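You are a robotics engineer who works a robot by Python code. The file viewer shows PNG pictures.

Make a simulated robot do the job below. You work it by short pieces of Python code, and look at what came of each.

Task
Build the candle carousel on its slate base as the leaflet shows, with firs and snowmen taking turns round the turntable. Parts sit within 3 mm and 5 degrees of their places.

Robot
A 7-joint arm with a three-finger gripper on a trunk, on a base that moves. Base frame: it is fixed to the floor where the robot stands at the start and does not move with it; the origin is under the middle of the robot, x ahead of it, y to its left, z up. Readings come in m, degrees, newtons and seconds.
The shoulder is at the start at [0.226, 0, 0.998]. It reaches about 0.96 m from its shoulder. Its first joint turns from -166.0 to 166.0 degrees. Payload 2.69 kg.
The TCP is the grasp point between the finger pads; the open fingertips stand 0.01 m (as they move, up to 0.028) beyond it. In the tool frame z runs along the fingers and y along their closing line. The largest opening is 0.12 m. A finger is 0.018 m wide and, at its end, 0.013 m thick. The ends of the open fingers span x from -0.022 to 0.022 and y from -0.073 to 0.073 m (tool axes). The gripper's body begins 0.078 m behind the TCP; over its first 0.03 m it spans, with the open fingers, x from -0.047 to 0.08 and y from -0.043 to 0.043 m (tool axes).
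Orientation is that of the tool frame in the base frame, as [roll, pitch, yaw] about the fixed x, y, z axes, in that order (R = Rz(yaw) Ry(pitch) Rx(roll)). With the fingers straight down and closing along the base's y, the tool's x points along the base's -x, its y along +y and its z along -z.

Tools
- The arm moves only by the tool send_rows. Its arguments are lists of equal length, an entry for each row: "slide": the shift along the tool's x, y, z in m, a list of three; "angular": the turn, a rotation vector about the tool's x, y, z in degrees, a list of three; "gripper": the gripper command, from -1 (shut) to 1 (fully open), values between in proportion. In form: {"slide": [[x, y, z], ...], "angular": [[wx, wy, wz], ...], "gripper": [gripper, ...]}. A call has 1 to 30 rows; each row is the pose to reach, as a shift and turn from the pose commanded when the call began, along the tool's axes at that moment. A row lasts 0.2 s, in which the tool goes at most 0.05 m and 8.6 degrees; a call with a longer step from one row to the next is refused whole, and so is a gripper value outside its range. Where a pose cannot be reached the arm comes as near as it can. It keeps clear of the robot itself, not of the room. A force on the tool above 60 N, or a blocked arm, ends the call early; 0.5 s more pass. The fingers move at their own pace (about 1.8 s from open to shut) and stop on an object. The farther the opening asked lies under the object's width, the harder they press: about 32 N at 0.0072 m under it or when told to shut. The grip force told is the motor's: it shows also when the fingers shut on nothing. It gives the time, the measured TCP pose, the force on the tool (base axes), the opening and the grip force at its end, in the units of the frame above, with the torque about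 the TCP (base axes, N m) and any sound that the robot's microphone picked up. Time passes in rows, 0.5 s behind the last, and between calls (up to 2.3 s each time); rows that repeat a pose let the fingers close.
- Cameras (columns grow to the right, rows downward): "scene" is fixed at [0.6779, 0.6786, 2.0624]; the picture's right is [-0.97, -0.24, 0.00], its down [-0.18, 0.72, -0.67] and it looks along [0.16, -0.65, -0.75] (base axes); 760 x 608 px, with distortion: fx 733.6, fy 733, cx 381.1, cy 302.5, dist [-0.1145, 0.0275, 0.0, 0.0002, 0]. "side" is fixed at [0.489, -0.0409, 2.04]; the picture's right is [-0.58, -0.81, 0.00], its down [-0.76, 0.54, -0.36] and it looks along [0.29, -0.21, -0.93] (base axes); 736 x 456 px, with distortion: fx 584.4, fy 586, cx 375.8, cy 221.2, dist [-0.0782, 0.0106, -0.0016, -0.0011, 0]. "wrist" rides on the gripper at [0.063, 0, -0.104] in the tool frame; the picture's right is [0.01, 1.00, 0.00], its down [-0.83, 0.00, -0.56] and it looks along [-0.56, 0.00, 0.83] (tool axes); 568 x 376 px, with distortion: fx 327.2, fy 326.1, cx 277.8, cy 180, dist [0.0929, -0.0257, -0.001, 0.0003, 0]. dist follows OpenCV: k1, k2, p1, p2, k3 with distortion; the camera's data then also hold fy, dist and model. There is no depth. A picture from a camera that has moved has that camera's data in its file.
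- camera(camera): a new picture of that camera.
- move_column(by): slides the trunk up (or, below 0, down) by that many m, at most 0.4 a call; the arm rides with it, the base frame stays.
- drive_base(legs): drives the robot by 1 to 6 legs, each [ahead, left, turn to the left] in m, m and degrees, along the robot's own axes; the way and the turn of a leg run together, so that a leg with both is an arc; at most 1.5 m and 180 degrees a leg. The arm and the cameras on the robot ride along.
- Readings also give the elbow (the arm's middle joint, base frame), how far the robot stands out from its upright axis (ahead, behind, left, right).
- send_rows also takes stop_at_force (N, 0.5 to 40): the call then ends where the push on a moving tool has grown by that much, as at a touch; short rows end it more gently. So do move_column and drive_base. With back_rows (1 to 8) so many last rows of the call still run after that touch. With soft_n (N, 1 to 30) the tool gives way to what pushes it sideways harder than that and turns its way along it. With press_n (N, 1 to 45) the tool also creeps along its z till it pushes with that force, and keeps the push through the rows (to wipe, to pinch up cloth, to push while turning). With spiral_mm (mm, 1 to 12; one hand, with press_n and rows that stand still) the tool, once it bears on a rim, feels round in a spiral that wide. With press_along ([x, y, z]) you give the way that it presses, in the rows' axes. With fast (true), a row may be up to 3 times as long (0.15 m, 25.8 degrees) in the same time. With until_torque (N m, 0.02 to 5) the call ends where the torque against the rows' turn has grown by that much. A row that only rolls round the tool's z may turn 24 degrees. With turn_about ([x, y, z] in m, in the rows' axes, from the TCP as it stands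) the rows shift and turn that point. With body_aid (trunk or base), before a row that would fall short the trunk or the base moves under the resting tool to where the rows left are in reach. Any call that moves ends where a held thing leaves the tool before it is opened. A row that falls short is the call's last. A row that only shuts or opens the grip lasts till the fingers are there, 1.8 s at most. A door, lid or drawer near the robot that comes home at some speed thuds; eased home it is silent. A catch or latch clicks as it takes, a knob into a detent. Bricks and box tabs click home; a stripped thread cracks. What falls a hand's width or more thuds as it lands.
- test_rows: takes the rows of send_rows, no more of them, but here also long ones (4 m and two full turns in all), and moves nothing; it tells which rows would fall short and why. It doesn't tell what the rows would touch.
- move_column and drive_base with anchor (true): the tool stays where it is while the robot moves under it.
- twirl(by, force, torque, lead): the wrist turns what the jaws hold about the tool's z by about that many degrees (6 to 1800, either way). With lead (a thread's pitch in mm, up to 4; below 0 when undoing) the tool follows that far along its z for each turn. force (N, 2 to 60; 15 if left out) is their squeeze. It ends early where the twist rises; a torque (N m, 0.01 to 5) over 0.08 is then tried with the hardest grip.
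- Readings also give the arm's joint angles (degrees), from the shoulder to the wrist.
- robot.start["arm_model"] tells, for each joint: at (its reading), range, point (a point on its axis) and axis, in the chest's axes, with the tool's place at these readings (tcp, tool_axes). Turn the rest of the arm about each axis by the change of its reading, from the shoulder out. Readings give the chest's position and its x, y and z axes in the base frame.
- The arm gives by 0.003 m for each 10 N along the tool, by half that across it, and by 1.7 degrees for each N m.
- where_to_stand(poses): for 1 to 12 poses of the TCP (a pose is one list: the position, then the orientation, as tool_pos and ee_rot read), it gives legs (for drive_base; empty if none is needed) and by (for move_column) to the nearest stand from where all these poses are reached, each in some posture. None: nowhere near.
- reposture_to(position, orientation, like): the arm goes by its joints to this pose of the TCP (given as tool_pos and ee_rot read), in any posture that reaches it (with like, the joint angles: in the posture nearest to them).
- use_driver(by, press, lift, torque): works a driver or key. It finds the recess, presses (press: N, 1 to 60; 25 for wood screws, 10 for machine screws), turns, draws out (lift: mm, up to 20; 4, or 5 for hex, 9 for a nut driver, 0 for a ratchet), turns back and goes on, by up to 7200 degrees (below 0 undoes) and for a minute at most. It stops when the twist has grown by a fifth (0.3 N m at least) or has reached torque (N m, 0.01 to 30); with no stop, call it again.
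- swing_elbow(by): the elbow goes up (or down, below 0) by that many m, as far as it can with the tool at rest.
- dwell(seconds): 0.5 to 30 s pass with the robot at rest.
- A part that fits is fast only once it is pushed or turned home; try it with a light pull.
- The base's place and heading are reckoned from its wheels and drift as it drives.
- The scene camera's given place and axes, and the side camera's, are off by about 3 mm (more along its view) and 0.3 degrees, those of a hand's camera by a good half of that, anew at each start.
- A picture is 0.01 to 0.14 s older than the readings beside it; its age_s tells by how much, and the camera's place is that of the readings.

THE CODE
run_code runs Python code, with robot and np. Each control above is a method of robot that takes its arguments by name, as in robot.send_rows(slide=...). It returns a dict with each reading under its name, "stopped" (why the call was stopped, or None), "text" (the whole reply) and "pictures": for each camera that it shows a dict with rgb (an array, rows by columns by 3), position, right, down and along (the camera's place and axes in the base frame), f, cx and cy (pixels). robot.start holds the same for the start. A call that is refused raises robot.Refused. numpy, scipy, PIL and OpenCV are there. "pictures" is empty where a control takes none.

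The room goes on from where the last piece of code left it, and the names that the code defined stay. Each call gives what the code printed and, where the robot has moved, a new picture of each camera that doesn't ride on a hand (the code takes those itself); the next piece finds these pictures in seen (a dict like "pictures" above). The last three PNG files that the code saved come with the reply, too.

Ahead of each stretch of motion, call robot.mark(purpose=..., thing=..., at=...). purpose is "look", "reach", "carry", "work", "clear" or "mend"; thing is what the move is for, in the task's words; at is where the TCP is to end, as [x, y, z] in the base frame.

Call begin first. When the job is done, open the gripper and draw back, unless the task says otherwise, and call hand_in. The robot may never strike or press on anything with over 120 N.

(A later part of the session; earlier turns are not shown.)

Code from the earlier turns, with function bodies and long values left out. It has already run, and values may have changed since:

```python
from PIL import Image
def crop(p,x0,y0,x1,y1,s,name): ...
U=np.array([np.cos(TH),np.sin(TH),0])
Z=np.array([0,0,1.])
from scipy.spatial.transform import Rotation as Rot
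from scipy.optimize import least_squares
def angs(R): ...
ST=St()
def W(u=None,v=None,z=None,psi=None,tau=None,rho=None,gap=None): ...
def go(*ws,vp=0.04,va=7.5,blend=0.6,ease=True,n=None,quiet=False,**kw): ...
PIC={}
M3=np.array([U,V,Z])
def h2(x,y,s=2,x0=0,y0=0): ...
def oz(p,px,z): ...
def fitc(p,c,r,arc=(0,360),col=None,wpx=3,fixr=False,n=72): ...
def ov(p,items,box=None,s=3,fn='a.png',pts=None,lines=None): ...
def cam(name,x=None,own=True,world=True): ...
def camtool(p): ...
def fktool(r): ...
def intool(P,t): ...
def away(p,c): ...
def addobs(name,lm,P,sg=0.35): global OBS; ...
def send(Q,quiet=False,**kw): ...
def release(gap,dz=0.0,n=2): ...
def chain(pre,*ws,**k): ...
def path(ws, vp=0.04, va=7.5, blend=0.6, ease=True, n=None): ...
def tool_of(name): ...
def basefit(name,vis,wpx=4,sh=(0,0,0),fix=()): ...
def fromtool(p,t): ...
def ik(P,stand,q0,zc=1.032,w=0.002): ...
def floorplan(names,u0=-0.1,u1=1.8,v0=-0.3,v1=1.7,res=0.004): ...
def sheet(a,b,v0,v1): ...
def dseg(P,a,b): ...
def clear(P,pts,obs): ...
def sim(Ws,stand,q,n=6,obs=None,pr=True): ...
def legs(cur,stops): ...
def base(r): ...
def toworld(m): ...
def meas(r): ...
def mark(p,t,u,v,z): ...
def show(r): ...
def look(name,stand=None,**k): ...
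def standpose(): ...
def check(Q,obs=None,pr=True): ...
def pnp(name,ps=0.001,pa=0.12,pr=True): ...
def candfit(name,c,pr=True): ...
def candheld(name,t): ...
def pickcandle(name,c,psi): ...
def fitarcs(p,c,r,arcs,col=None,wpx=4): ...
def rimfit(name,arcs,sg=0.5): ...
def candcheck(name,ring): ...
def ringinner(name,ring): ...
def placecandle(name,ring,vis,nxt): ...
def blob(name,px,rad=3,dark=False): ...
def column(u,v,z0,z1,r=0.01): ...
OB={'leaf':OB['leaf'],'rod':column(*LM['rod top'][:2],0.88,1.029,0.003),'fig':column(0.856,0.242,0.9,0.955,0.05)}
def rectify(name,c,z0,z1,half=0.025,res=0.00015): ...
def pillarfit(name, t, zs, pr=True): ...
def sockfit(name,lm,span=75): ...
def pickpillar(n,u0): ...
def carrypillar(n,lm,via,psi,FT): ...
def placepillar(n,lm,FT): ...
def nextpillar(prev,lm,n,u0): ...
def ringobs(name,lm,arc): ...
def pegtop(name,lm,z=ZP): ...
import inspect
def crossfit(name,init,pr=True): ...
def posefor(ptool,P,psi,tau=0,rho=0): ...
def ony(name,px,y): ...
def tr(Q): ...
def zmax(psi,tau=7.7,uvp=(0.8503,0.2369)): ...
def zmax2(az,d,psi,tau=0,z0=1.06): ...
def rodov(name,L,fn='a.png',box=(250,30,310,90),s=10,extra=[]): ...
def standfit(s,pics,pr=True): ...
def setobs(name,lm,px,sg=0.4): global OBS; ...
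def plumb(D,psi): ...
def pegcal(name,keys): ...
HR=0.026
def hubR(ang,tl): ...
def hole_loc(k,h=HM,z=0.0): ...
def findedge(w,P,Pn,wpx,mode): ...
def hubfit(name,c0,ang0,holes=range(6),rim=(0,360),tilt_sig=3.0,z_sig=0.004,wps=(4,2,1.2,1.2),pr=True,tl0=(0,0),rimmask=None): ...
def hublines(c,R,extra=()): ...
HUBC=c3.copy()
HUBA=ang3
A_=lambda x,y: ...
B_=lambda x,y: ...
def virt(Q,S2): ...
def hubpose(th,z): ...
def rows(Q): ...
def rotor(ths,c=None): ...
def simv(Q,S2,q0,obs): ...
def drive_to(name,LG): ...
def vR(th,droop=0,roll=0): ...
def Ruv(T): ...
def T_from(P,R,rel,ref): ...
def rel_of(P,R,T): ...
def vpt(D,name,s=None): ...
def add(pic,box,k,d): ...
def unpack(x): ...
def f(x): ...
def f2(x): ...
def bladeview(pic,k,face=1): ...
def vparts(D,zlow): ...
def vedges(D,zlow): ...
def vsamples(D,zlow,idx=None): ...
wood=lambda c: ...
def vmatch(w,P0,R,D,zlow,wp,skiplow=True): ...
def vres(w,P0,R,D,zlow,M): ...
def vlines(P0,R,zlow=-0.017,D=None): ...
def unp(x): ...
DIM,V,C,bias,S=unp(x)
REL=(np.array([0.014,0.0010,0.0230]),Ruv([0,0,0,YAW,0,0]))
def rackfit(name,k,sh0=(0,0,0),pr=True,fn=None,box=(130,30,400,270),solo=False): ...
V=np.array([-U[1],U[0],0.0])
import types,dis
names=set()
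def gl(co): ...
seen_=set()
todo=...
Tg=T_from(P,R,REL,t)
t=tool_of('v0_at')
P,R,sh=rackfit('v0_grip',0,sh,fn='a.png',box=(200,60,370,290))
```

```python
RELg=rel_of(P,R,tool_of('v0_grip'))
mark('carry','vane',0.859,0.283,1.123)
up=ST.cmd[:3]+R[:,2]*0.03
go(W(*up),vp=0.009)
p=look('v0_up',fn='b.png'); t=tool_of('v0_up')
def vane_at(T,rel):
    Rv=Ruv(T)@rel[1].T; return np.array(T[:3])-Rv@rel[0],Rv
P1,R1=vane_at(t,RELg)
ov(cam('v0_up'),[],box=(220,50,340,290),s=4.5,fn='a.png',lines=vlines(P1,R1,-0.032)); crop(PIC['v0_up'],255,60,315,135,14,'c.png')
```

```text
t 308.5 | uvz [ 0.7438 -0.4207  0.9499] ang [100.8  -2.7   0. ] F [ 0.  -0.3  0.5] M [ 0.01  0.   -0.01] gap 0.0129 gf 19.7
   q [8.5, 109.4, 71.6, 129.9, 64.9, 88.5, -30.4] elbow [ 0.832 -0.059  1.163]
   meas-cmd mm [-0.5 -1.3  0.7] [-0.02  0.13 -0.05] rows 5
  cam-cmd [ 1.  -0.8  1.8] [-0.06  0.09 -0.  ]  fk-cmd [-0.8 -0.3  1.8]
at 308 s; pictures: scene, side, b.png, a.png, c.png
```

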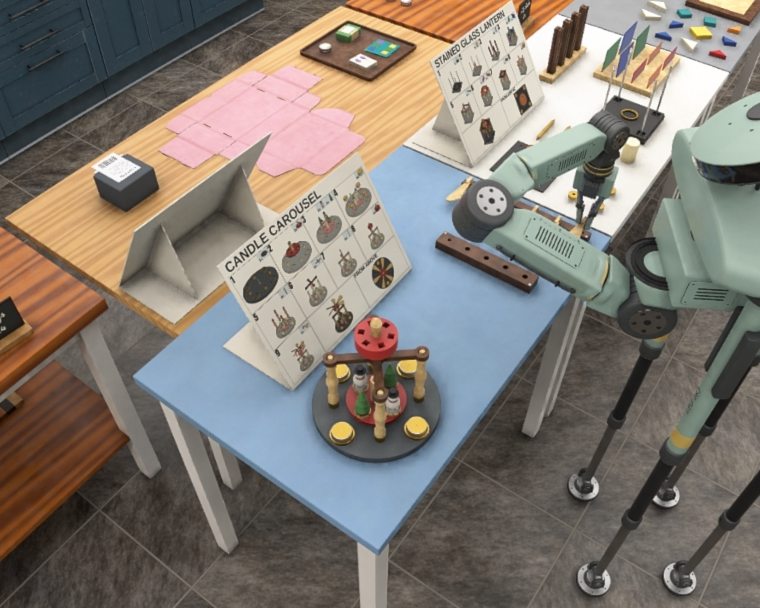

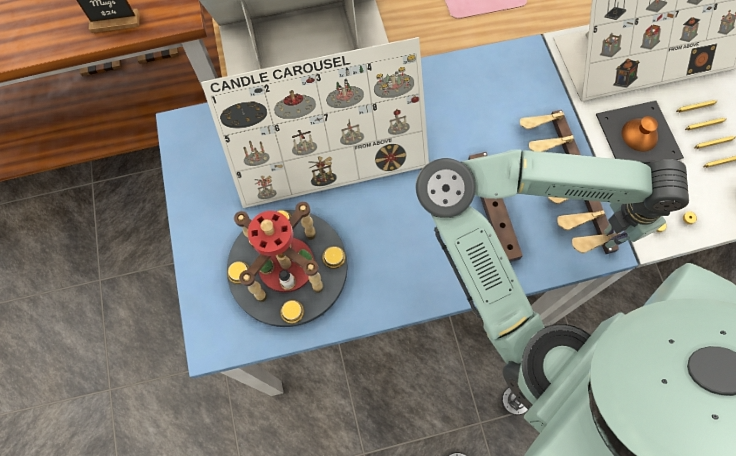

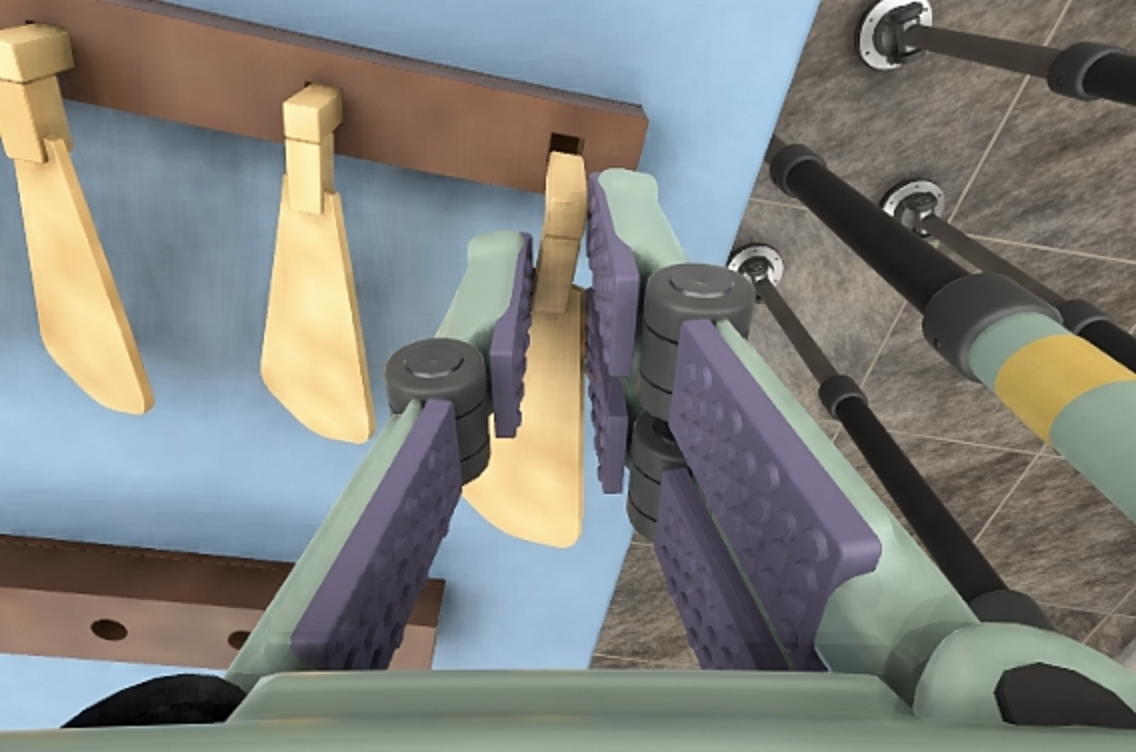

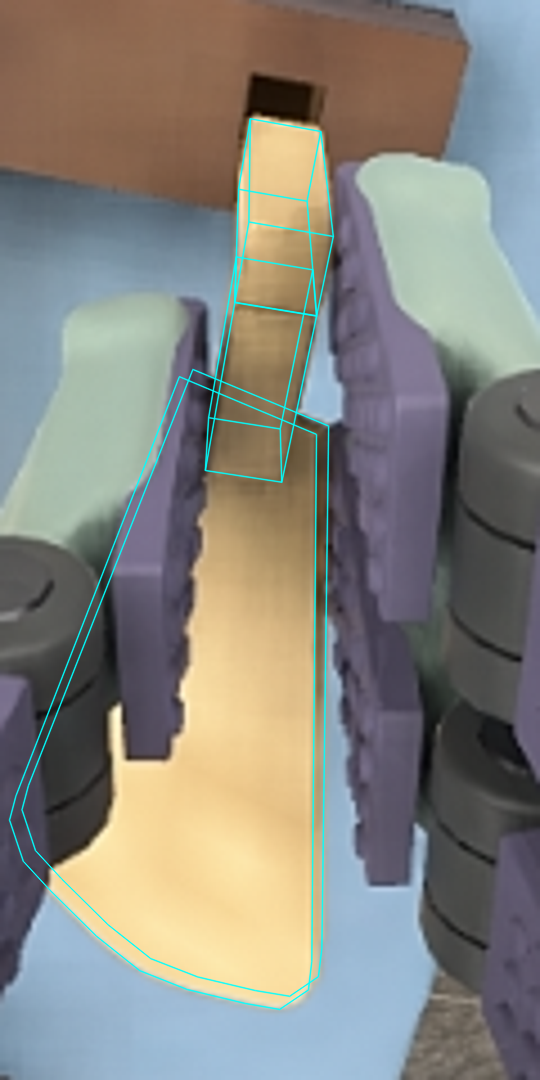

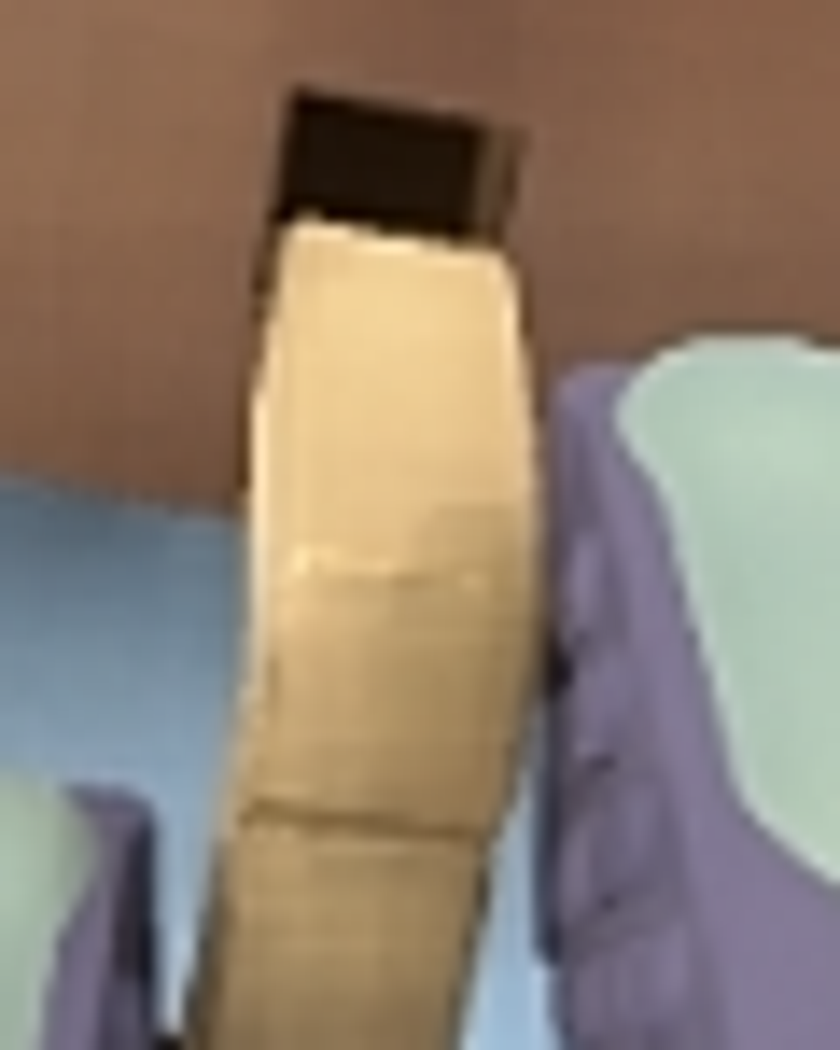

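```python
from scipy.spatial import cKDTree
LPV=0.032
def handfit(name,rel0,pr=True,fn=None,sp=(0.0006,0.0006,0.0005),sa=(1.5,1.5,1.5)):
    w=cam(name); t=tool_of(name); P0,R0_=vane_at(t,rel0); x=np.zeros(6)
    def pose(x):   # turns about the pinch
        Rn=R0_@Rot.from_rotvec(np.radians(x[3:])).as_matrix(); g=np.array([0.016,0,-0.003]); return P0+R0_@(g+x[:3])-Rn@g,Rn
    for wp in (3,1.5,1.2):
        M=vmatch(w,*pose(x),DIM,-LPV,wp,skiplow=False)
        s=least_squares(lambda x:np.r_[vres(w,*pose(x),DIM,-LPV,M)/0.3,x/np.r_[sp,sa]],x,loss='cauchy',f_scale=1.5,x_scale='jac',max_nfev=15); x=s.x
    P,R=pose(x); rel=rel_of(P,R,t)
    if pr: print('in hand: moved',(x[:3]*1000).round(1),x[3:].round(2),'n',len(M),'med %.2f'%(np.median(np.abs(s.fun[:-6]))*0.3),'| tool in vane',(rel[0]*1000).round(1),np.round(angs(M3.T@rel[1]),2))
    if fn: ov(w,[],box=(220,50,340,290),s=4.5,fn=fn,lines=vlines(P,R,-LPV))
    return rel
RELh=handfit('v0_up',RELg,fn='a.png')
def dense(E,st=0.002): return np.concatenate([a+(b-a)*np.linspace(0,1,max(2,int(np.linalg.norm(b-a)/st)+1))[:,None] for a,b,*_ in E])
VPTS=dense(vedges(DIM,-0.036)); _A,_B=vparts(DIM,-0.036)[2]; VPTS=np.r_[VPTS,dense([(_A[i],_A[-1-i]) for i in range(6)],0.003),dense([((_A[0]*f_+_A[-1]*(1-f_)),(_A[2]*f_+_A[-3]*(1-f_))) for f_ in (0.25,0.5,0.75)],0.003)]
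def fingerpts(gap):
    out=[]
    for x0,x1,sg in((-0.009,0.009,-1),(0.004,0.022,1),(-0.022,-0.004,1)):
        for z in np.arange(0.029,-0.045,-0.004):
            th_=0.013 if z>-0.005 else 0.026
            for x_ in np.linspace(x0,x1,6):
                for y in(0,th_/2,th_): out.append([x_,sg*(gap/2+y),z])
    return np.array(out)
INST=[]   # installed vanes: angles
def rotorpts(c,ths):
    a=np.linspace(0,2*np.pi,24,endpoint=False); P=[np.c_[r_*np.cos(a),r_*np.sin(a),0*a+z] for z,r_ in[(z,0.0088) for z in np.arange(0,0.024,0.003)]+[(0.027,0.0107),(0.031,0.0095),(0.034,0.008),(0.037,0.005),(0.04,0.002)]]
    a=np.linspace(0,2*np.pi,80,endpoint=False); P+=[np.c_[r_*np.cos(a),r_*np.sin(a),0*a] for r_ in(0.014,0.02,0.026,0.032,0.038)]
    for th in ths: P.append((VPTS[VPTS[:,2]>-0.019]+[HR,0,0.019])@vR(th).T)
    return np.concatenate(P)+c
def sweep(Q,rel,ths,c=None,sub=3):
    tree=cKDTree(rotorpts(HUBC if c is None else c,ths)); PP=np.r_[[np.r_[ST.cmd,ST.gap]],Q]; out=[]
    for i in range(len(Q)):
        for f_ in np.arange(1,sub+1)/sub:
            T=PP[i]+(PP[i+1]-PP[i])*f_
            if np.hypot(*(T[:2]-HUBC[:2]))>0.3: continue
            dF=tree.query(T[:3]+fingerpts(T[6])@Ruv(T).T)[0].min(); dV=9
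            if rel is not None: P,R=vane_at(T,rel); dV=tree.query(P+VPTS@R.T)[0].min()
            out.append((i,dF,dV))
    o=np.array(out); return {int(i):(round(o[o[:,0]==i,1].min()*1000),round(o[o[:,0]==i,2].min()*1000)) for i in np.unique(o[:,0])}
def holepose(c,Rh,k,h):
    """the vane's pose with its top h over the disc at hole k"""
    Rv=Rh@vR(60*k); return c+Rv@np.array([HR,0,h]),Rv
def pol(th,r,z,psi=None): return W(HUBC[0]+r*np.cos(np.radians(th)),HUBC[1]+r*np.sin(np.radians(th)),z,psi)
Th=T_from(*holepose(HUBC,vR(HUBA),1,0.043),RELh,[0,0,0,96,0,0]); print(Th.round(4))
ST.cmd=tool_of('v0_up')
Q=path([W(0.76,-0.38,1.04),W(0.80,-0.22,1.145,*Th[3:]),W(0.80,0.10,1.158),pol(170,0.058,1.158),pol(120,0.056,1.158),W(*Th[:2],1.156),W(*Th[:3])],vp=[0.035,0.042,0.045,0.035,0.02,0.013,0.007],blend=0.6)
print(len(Q),tr(Q)); OB['rotor']=rotor(INST); check(Q,{k:OB[k] for k in('leaf','cross','rotor')}); print(sweep(Q,RELh,INST))
```

```text
in hand: moved [-0.5 -0.1  1.1] [0.12 0.49 0.03] n 112 med 0.19 | tool in vane [14.6  1.1 22. ] [ 9.79 -0.23 -0.14]
[ 0.8582  0.2837  1.1487 95.0883 -0.2275 -0.1353]
27 every row is in reach
check: rows 27 clear (np.float64(0.091), 'hand', 'rotor') at [ 0.858  0.284  1.149 95.088] err 0.0000 q end [-53. 121.  79.  57.  68. 114. 106.] margin [95.  3. 68. 18. 96.  0. 65.] elbow end [0.568 0.139 1.224] zmin 1.168
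{12: (209, 147), 13: (168, 108), 14: (130, 71), 15: (98, 44), 16: (72, 29), 17: (53, 21), 18: (38, 25), 19: (32, 21), 20: (28, 17), 21: (27, 16), 22: (28, 16), 23: (20, 15), 24: (14, 12), 25: (11, 10), 26: (10, 7)}
at 308 s; pictures: scene, side, a.png
```

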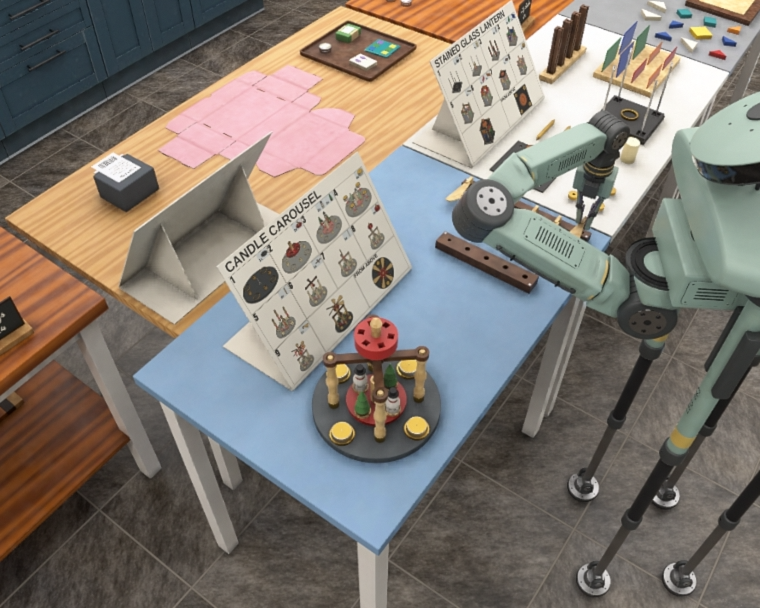

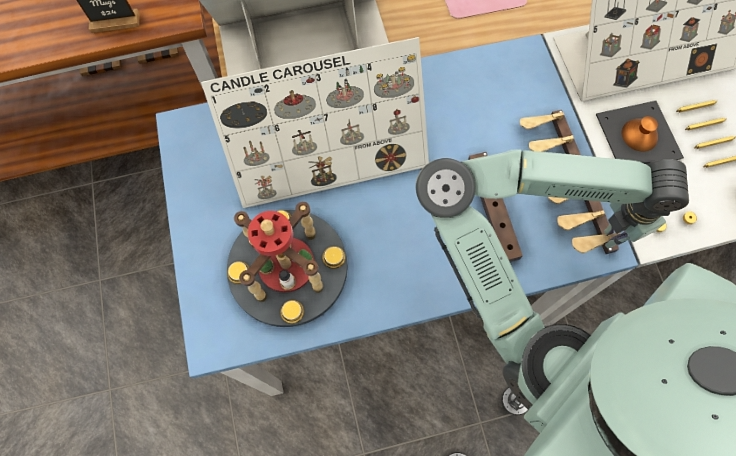

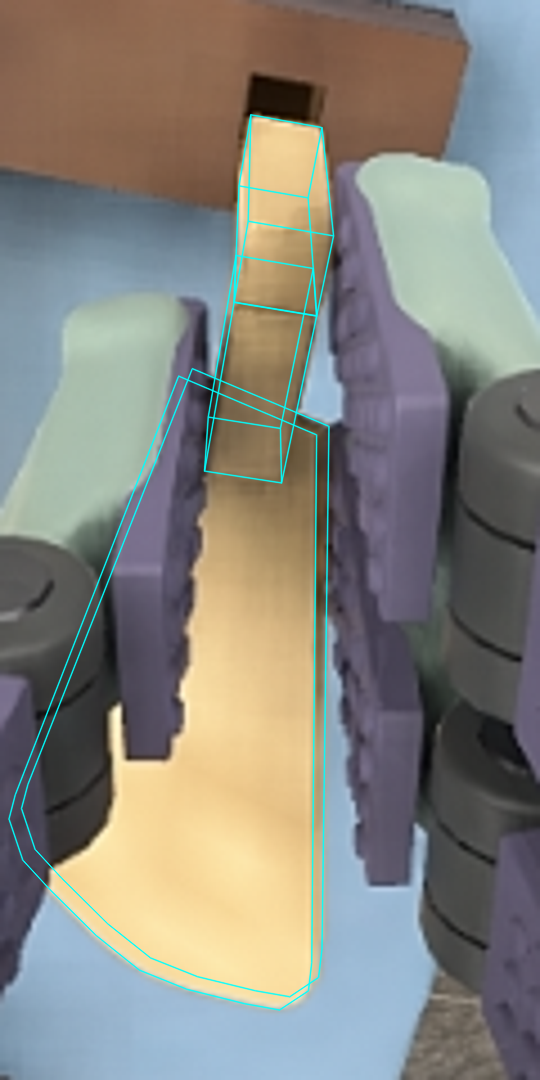

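```python
best=[]
for L_ in (0.031,0.032,0.033,0.034,0.035):
    LPV=L_; r_=handfit('v0_up',RELg,sp=(0.0006,0.0006,0.0002))
LPV=0.033; RELh=handfit('v0_up',RELg,sp=(0.0006,0.0006,0.0002),pr=False)
Th=T_from(*holepose(HUBC,vR(HUBA),1,0.043),RELh,[0,0,0,96,0,0]); print(Th.round(4))
Q=path([W(0.76,-0.38,1.04),W(0.80,-0.22,1.145,*Th[3:]),W(0.795,0.10,1.159),pol(170,0.062,1.159),pol(120,0.06,1.159),W(*Th[:2],1.157),W(*Th[:3])],vp=[0.035,0.042,0.045,0.033,0.018,0.012,0.007],blend=0.6)
s_=tr(Q); print(len(Q),s_)
if s_.startswith('every') and len(Q)<=30:
    mark('carry','vane',*Th[:2],1.124); send(Q); p=look('v0_hov',fn='a.png')
```

```text
in hand: moved [-0.8 -0.2  1.7] [0.04 0.77 0.02] n 112 med 0.20 | tool in vane [14.8  1.1 21.3] [ 9.8   0.06 -0.11]
in hand: moved [-0.5 -0.1  1.1] [0.12 0.46 0.02] n 112 med 0.19 | tool in vane [14.6  1.1 22. ] [ 9.79 -0.25 -0.13]
in hand: moved [-0.2 -0.   0.4] [0.07 0.2  0.  ] n 113 med 0.19 | tool in vane [14.4  1.  22.6] [ 9.81 -0.51 -0.04]
in hand: moved [0. 0. 0.] [0.15 0.02 0.03] n 117 med 0.20 | tool in vane [14.2  1.  23.1] [ 9.78 -0.7  -0.09]
in hand: moved [ 0.2  0.  -0.2] [ 0.1  -0.07  0.02] n 114 med 0.19 | tool in vane [14.1  0.9 23.3] [ 9.79 -0.78 -0.02]
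[ 0.8583  0.2835  1.1494 95.1113 -0.5053 -0.0395]
28 every row is in reach
t 314.5 | uvz [0.8556 0.2843 1.1475] ang [95.3 -0.7 -0.1] F [-0.6  1.2 -0.6] M [-0.01 -0.02  0.02] gap 0.0129 gf 19.1
   q [-54.1, 120.4, 78.9, 57.5, 67.6, 114.5, 105.6] elbow [0.564 0.141 1.225]
   meas-cmd mm [-2.7  0.8 -1.9] [ 0.2  -0.19 -0.06] rows 28
  cam-cmd [-2.4  1.9 -1. ] [ 0.1  -0.05  0.13]  fk-cmd [-3.3  0.4 -1.9]
at 314 s; pictures: scene, side, a.png
```

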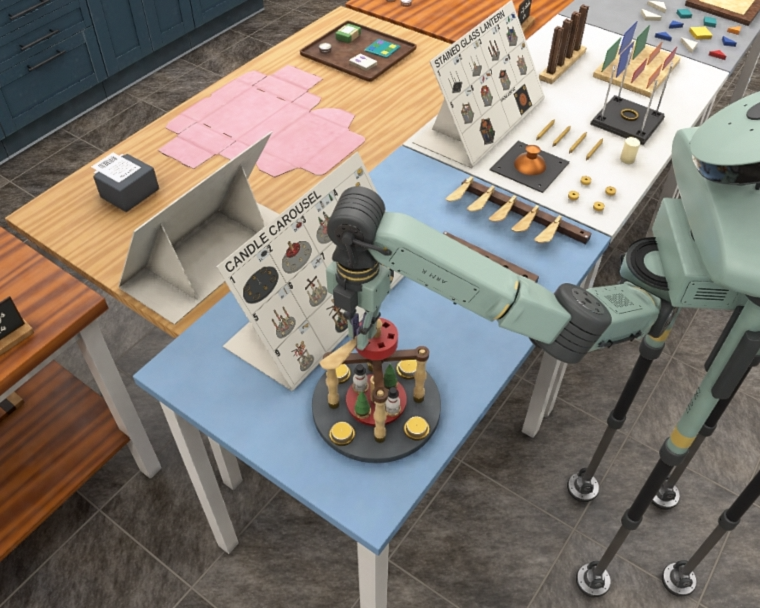

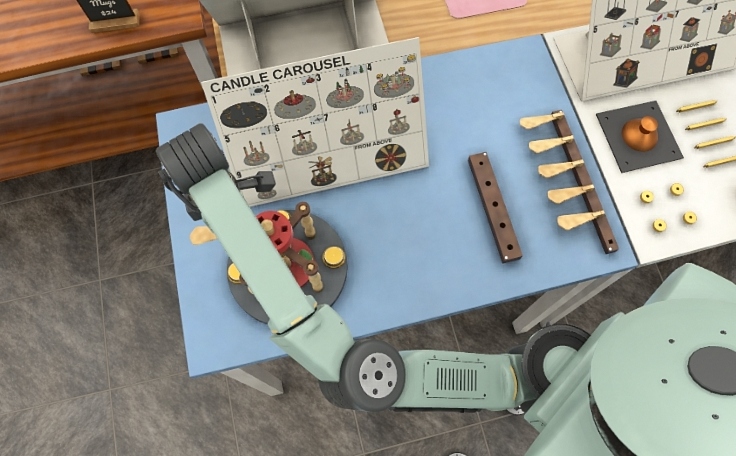

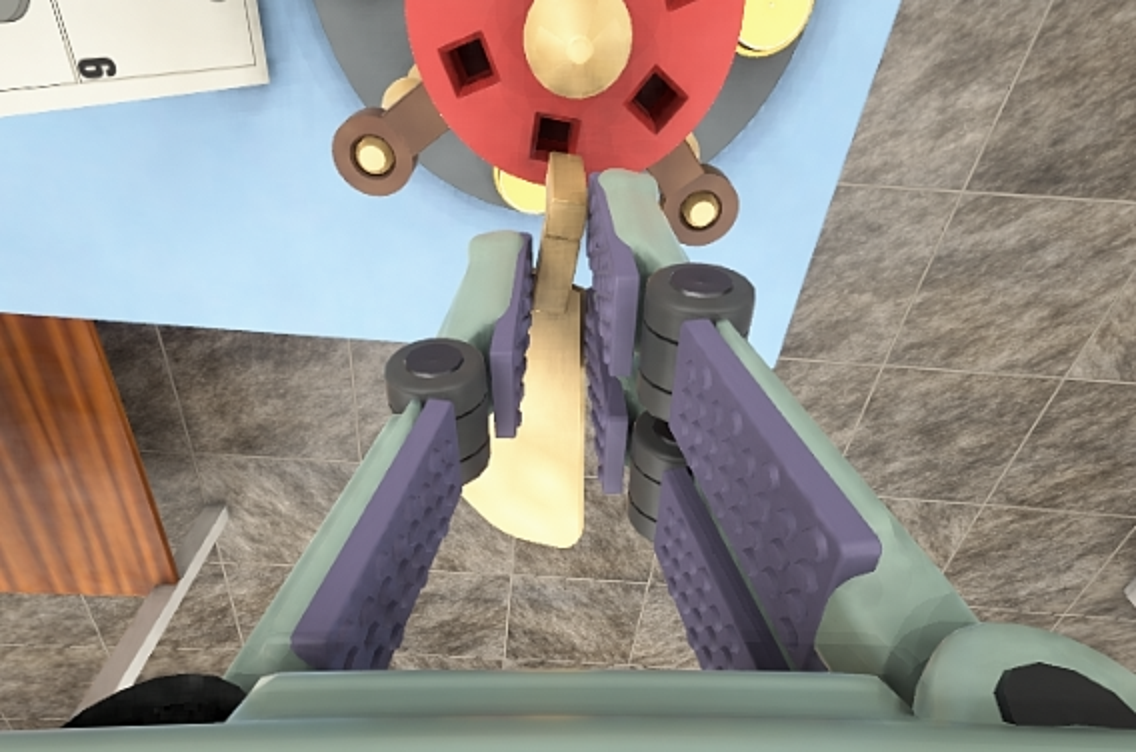

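```python
LPV=0.034
def hubinit(name,ang,k,px,z=None):
    X=oz(cam(name),px,z or HUBC[2]); a=np.radians(ang+60*k); return X-HR*np.array([np.cos(a),np.sin(a),0])
def knobfit(name,c,R):
    """centre of the knob's head (widest ring, r 0.0105 at 0.027) from its outline"""
    w=cam(name); K_=c+R[:,2]*0.027; a=away(w,K_)+180
    o=fitc(w,K_,0.0105,(a-115,a+115),col=(0,-1,-0.5),wpx=3,fixr=True); d=(o[0]-c)/0.027
    print('   knob lean u,v deg',np.degrees(d[:2]).round(2),'res',round(o[2],2),len(o[3])); return d[:2]
c0=hubinit('v0_hov',HUBA,1,h2(553,135))
c,Rh,ang,tl=hubfit('v0_hov',c0,HUBA,holes=[0,1,2],rim=(-20,190),tilt_sig=1.0,z_sig=0.002)
knobfit('v0_hov',c,Rh)
RELh=handfit('v0_hov',RELg,sp=(0.0004,0.0004,0.0002)); t=tool_of('v0_hov'); P1,R1=vane_at(t,RELh)
Pg,Rg=holepose(c,Rh,1,0.043); print('peg tip in hole frame',(Rg.T@(P1-R1[:,2]*LPV-(Pg-Rg[:,2]*0.043))*1000).round(1),np.degrees(Rot.from_matrix(Rg.T@R1).as_rotvec()).round(2))
ov(cam('v0_hov'),[],box=(190,0,390,130),s=5.5,fn='a.png',lines=hublines(c,Rh)+vlines(P1,R1,-LPV))
```

```text
hub c [0.8562 0.2404 1.084 ] ang 25.52 axis lean u,v deg [-0.27 -0.57] med px 0.18 n 42 27 sd [0.14 0.06 0.35] [0.8  0.8  0.23]
   knob lean u,v deg [0.07 0.61] res 0.05 36
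in hand: moved [0.  0.1 0.5] [-0.4   0.31  0.02] n 91 med 0.19 | tool in vane [14.1  0.6 22.5] [ 9.8  -0.31  0.41]
peg tip in hole frame [4.7 2.9 7.6] [-0.13  0.77 -0.11]
at 314 s; pictures: a.png
```

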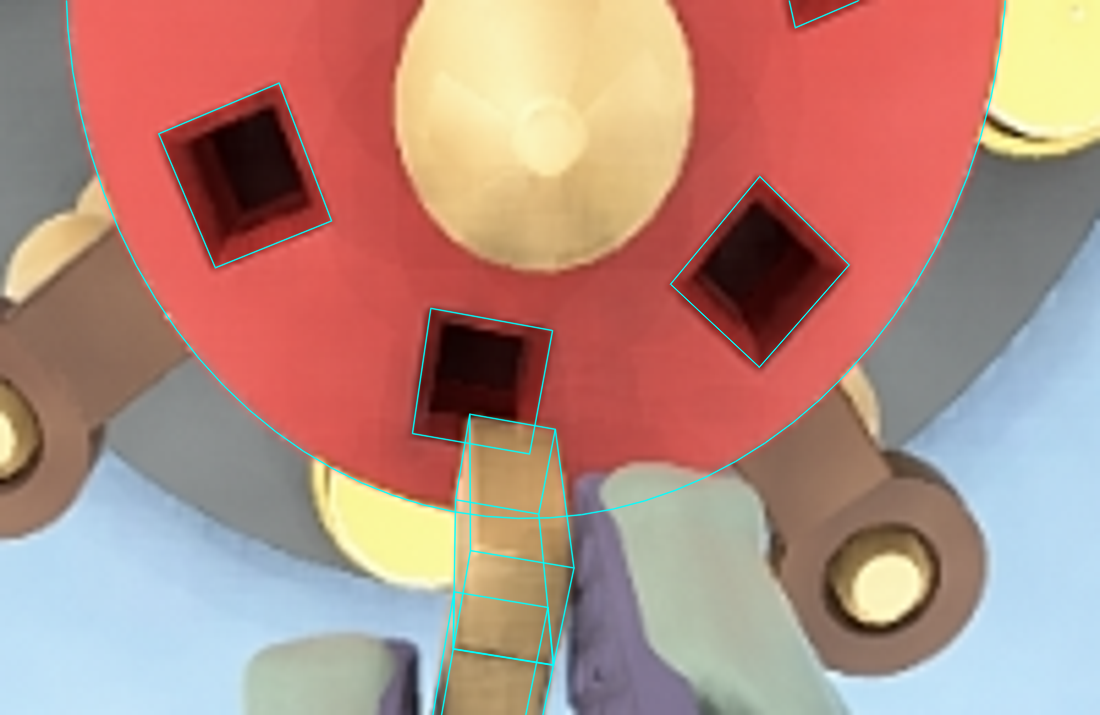

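```python
src=inspect.getsource(hubfit).replace("np.degrees(x[3:5])/tilt_sig","np.degrees(x[3:5]-np.array(tl0))/tilt_sig"); exec(src)
def hubsee(name,c0,ang0,k,fn=None,pr=True,holes=None,rim=None):
    th=ang0+60*k; holes=holes or [(k+j)%6 for j in(-1,0,1)]; rim=rim or (th-105,th+105)
    c,Rh,ang,tl=hubfit(name,c0,ang0,holes=holes,rim=rim,tilt_sig=1.5,z_sig=0.002,pr=False,wps=(6,3,1.5,1.2))
    w=cam(name); K_=c+Rh[:,2]*0.027; a=away(w,K_)
    for it in range(2):
        o=fitc(w,K_,0.0105,(a-115,a+115),col=(0,-1,-0.5),wpx=3,fixr=True); d=(o[0]-c)[:2]/0.027
        c,Rh,ang,tl=hubfit(name,c,ang,holes=holes,rim=rim,tilt_sig=0.3,z_sig=0.002,tl0=(-d[1],d[0]),pr=pr and it==1,wps=(1.5,1.2)); K_=c+Rh[:,2]*0.027
    if pr: print('   knob lean',np.degrees(d).round(2),'res %.2f'%o[2],len(o[3]))
    return c,Rh,ang
def pegstate(name,c,Rh,k,rel,fn=None):
    t=tool_of(name); P1,R1=vane_at(t,rel); Pg,Rg=holepose(c,Rh,k,0.0)
    tip=Rg.T@(P1-R1[:,2]*LPV-Pg); print('peg tip in hole frame',(tip*1000).round(1),'turn',np.degrees(Rot.from_matrix(Rg.T@R1).as_rotvec()).round(2))
    if fn: ov(cam(name),[],box=(190,0,390,140),s=5.5,fn=fn,lines=hublines(c,Rh)+vlines(P1,R1,-LPV))
    return tip
c,Rh,ang=hubsee('v0_hov',c,ang,1)
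RELh=(RELh[0]*0.5+RELg[0]*0.5,(Rot.from_matrix([RELh[1],RELg[1]]).mean()).as_matrix())
t=tool_of('v0_hov'); T1=T_from(*holepose(c,Rh,1,LPV+0.003),RELh,t); print(((T1-t)[:3]*1000).round(1),(T1-t)[3:].round(2))
ST.cmd=t.copy()
go(W(*T1),vp=0.003)
p=look('v0_hov2',fn='b.png'); c,Rh,ang=hubsee('v0_hov2',c,ang,1); tip=pegstate('v0_hov2',c,Rh,1,RELh,'a.png')
```

```text
hub c [0.8563 0.2404 1.0843] ang 25.55 axis lean u,v deg [-0.03  0.18] med px 0.23 n 42 28 sd [0.08 0.06 0.26] [0.34 0.3  0.14]
   knob lean [0.01 0.29] res 0.05 70
[ 2.7 -4.8 -4.4] [ 0.16 -0.13  0.13]
t 315.6 | uvz [0.8578 0.2802 1.1448] ang [95.3 -0.7 -0.1] F [ 0.1 -0.4  0.7] M [-0.    0.01 -0.01] gap 0.0129 gf 18.9
   q [-54.4, 120.1, 78.7, 59.0, 67.3, 114.0, 104.4] elbow [0.563 0.14  1.223]
   meas-cmd mm [-0.8 -0.4  0.8] [-0.06 -0.02 -0.32] rows 4
  cam-cmd [ 0.8 -0.5 -0.1] [-0.2   0.03 -0.16]  fk-cmd [-0.9 -1.2 -0.9]
hub c [0.8569 0.2402 1.0836] ang 25.54 axis lean u,v deg [-0.21  0.3 ] med px 0.26 n 40 30 sd [0.08 0.07 0.25] [0.39 0.34 0.16]
   knob lean [-0.12  0.45] res 0.05 72
peg tip in hole frame [-0.2 -0.3  3.7] turn [ 0.04 -0.16 -0.18]
at 316 s; pictures: scene, side, b.png, a.png
```

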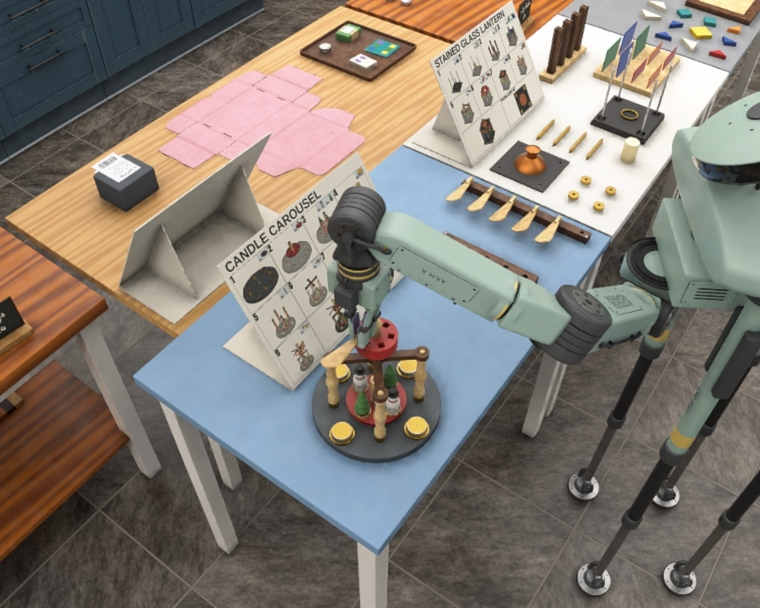

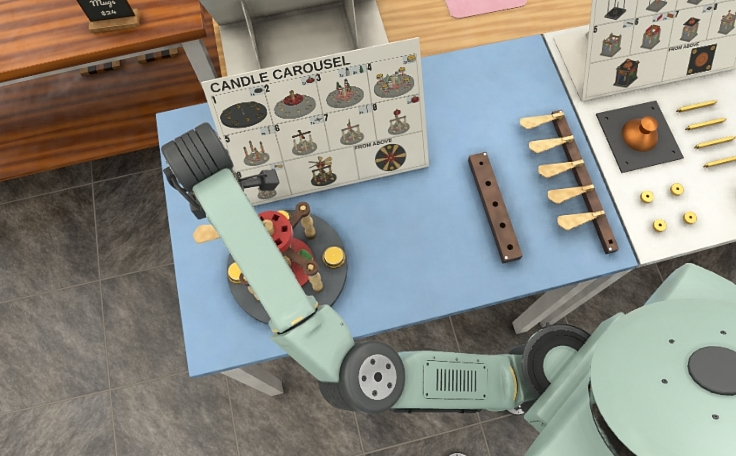

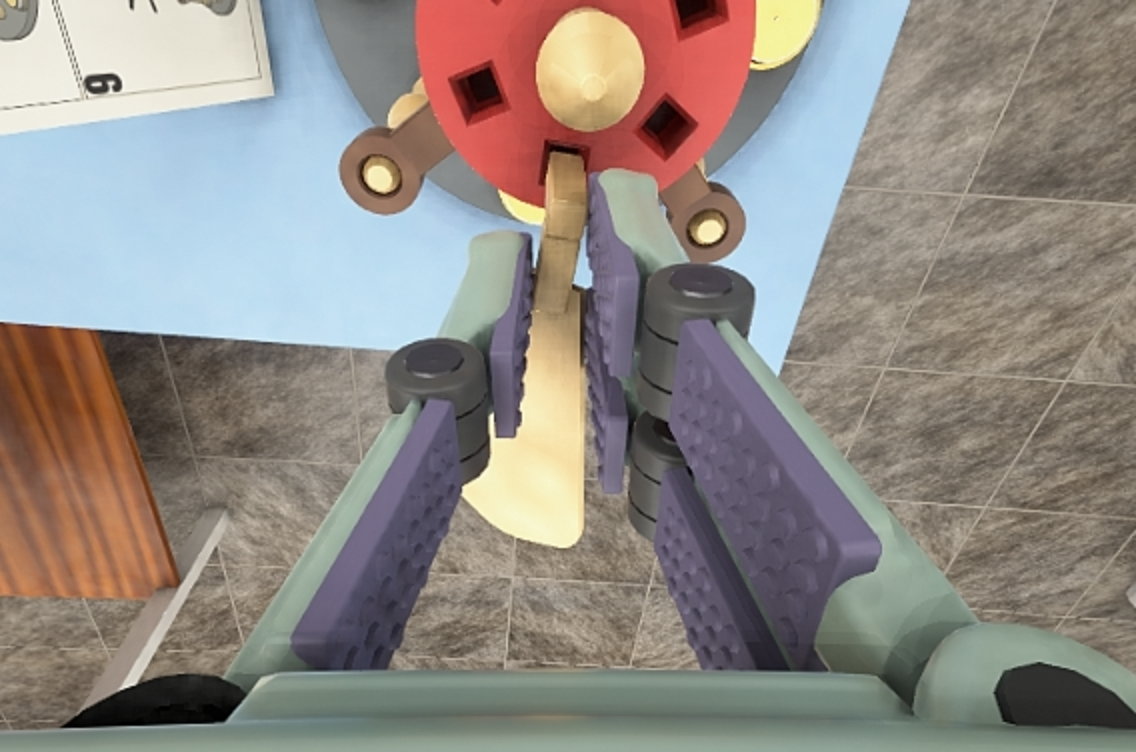

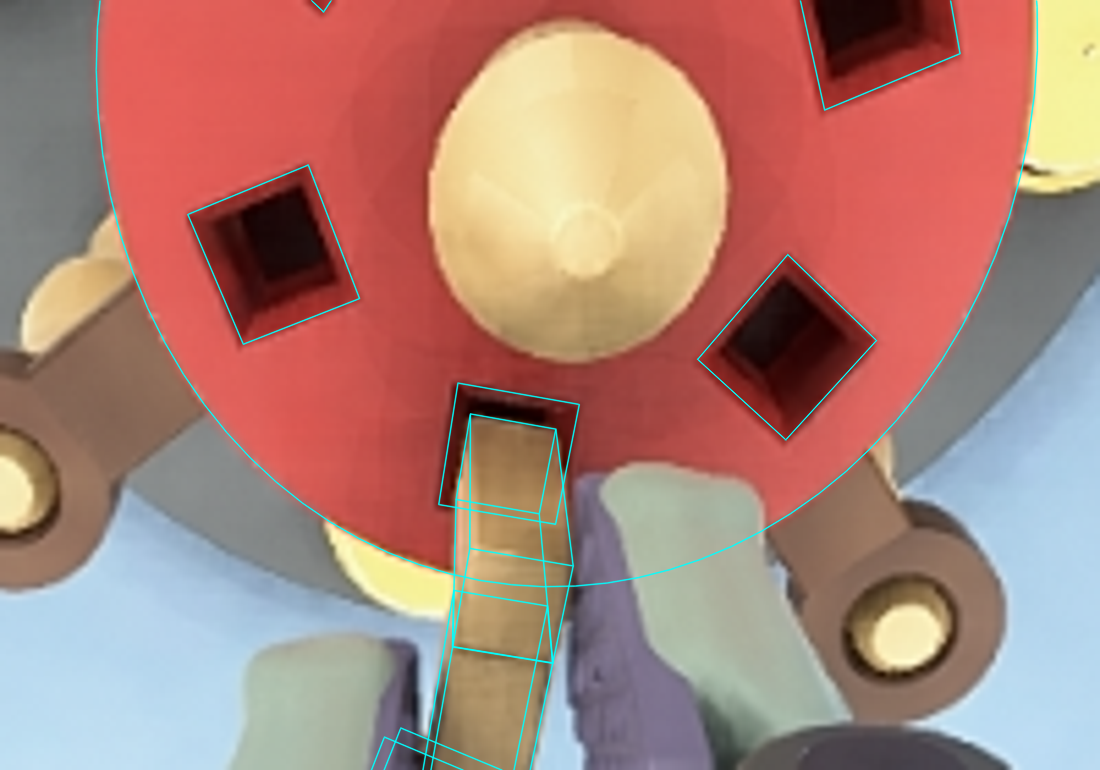

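```python
w=cam('v0_hov2')
ims=[]
for d_ in (0.014,0.018,0.022):
    ov(w,[],box=(218,25,262,67),s=10,fn='t.png',lines=hublines(c,Rh,extra=((0.0041,-0.003),(0.0041,-d_)))); a1=np.array(Image.open('t.png'))
    ov(w,[],box=(311,42,355,84),s=10,fn='t.png',lines=hublines(c,Rh,extra=((0.0041,-0.003),(0.0041,-d_)))); ims.append(np.r_[a1,np.array(Image.open('t.png'))])
im=np.concatenate(ims,1); Image.fromarray((255*(im/255.)**0.55).astype(np.uint8)).save('a.png')
```

```text
at 316 s; pictures: t.png, a.png
```

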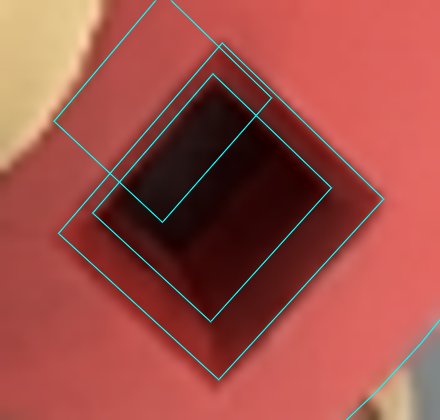

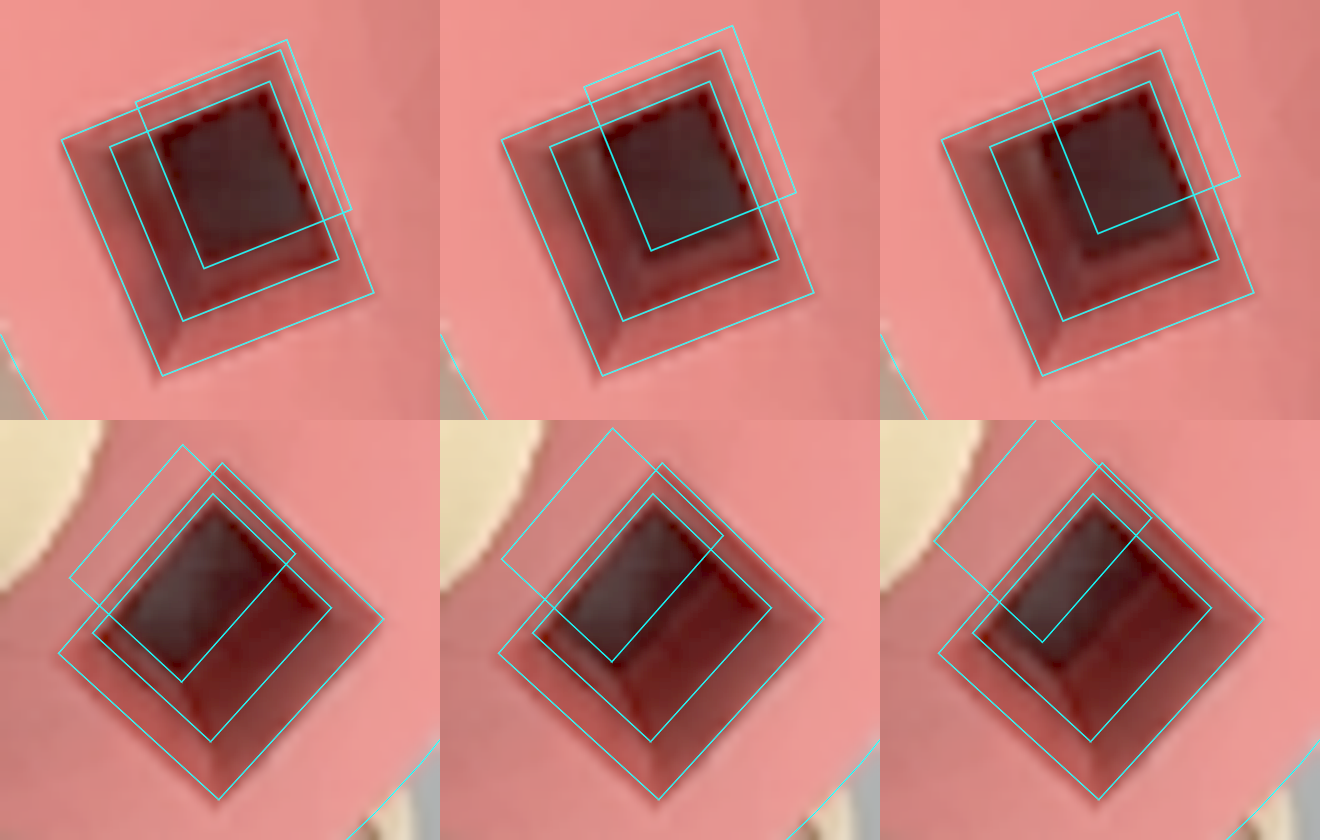

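```python
t=tool_of('v0_hov2'); ST.cmd=t.copy()
Ta=T_from(*holepose(c,Rh,1,LPV-0.013),RELh,t); Tb=T_from(*holepose(c,Rh,1,LPV-0.0205),RELh,t)
mark('carry','vane',*Tb[:2],Tb[2]+0.003)
r=go(W(*Ta),W(*Tb),vp=[0.003,0.0012],blend=0.4,ease=False,stop_at_force=3.5)
p=look('v0_in',fn='b.png'); c,Rh,ang=hubsee('v0_in',c,ang,1); RELi=handfit('v0_in',RELh,sp=(0.0004,0.0004,0.0003)); tip=pegstate('v0_in',c,Rh,1,RELh,'a.png')
```

```text
t 318.2 | uvz [0.8585 0.28   1.1245] ang [95.3 -0.7 -0.1] F [-1.1 -0.2  0. ] M [ 0.01 -0.03  0.01] gap 0.0129 gf 19.4
   q [-56.0, 118.5, 78.6, 62.8, 67.5, 112.0, 102.8] elbow [0.556 0.148 1.212]
   >> stopped in row 11: the force on the tool changed by as much 
   meas-cmd mm [-0.6 -0.6 -0. ] [-0.04  0.12 -0.15] rows 12
  cam-cmd [ 0.5 -0.3  0. ] [-0.15  0.18 -0.1 ]  fk-cmd [-1.1 -1.3 -1. ]
hub c [0.8575 0.2403 1.0837] ang 25.46 axis lean u,v deg [-0.25  1.14] med px 0.15 n 32 32 sd [0.07 0.06 0.19] [0.49 0.3  0.14]
   knob lean [-0.16  1.83] res 0.04 72
in hand: moved [-0.  -0.1  0.3] [0.43 0.09 0.22] n 98 med 0.19 | tool in vane [14.1  1.1 22.5] [ 9.59 -0.48 -0.2 ]
peg tip in hole frame [  0.    0.2 -15.4] turn [ 0.04 -1.03 -0.07]
at 318 s; pictures: scene, side, b.png, a.png
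```

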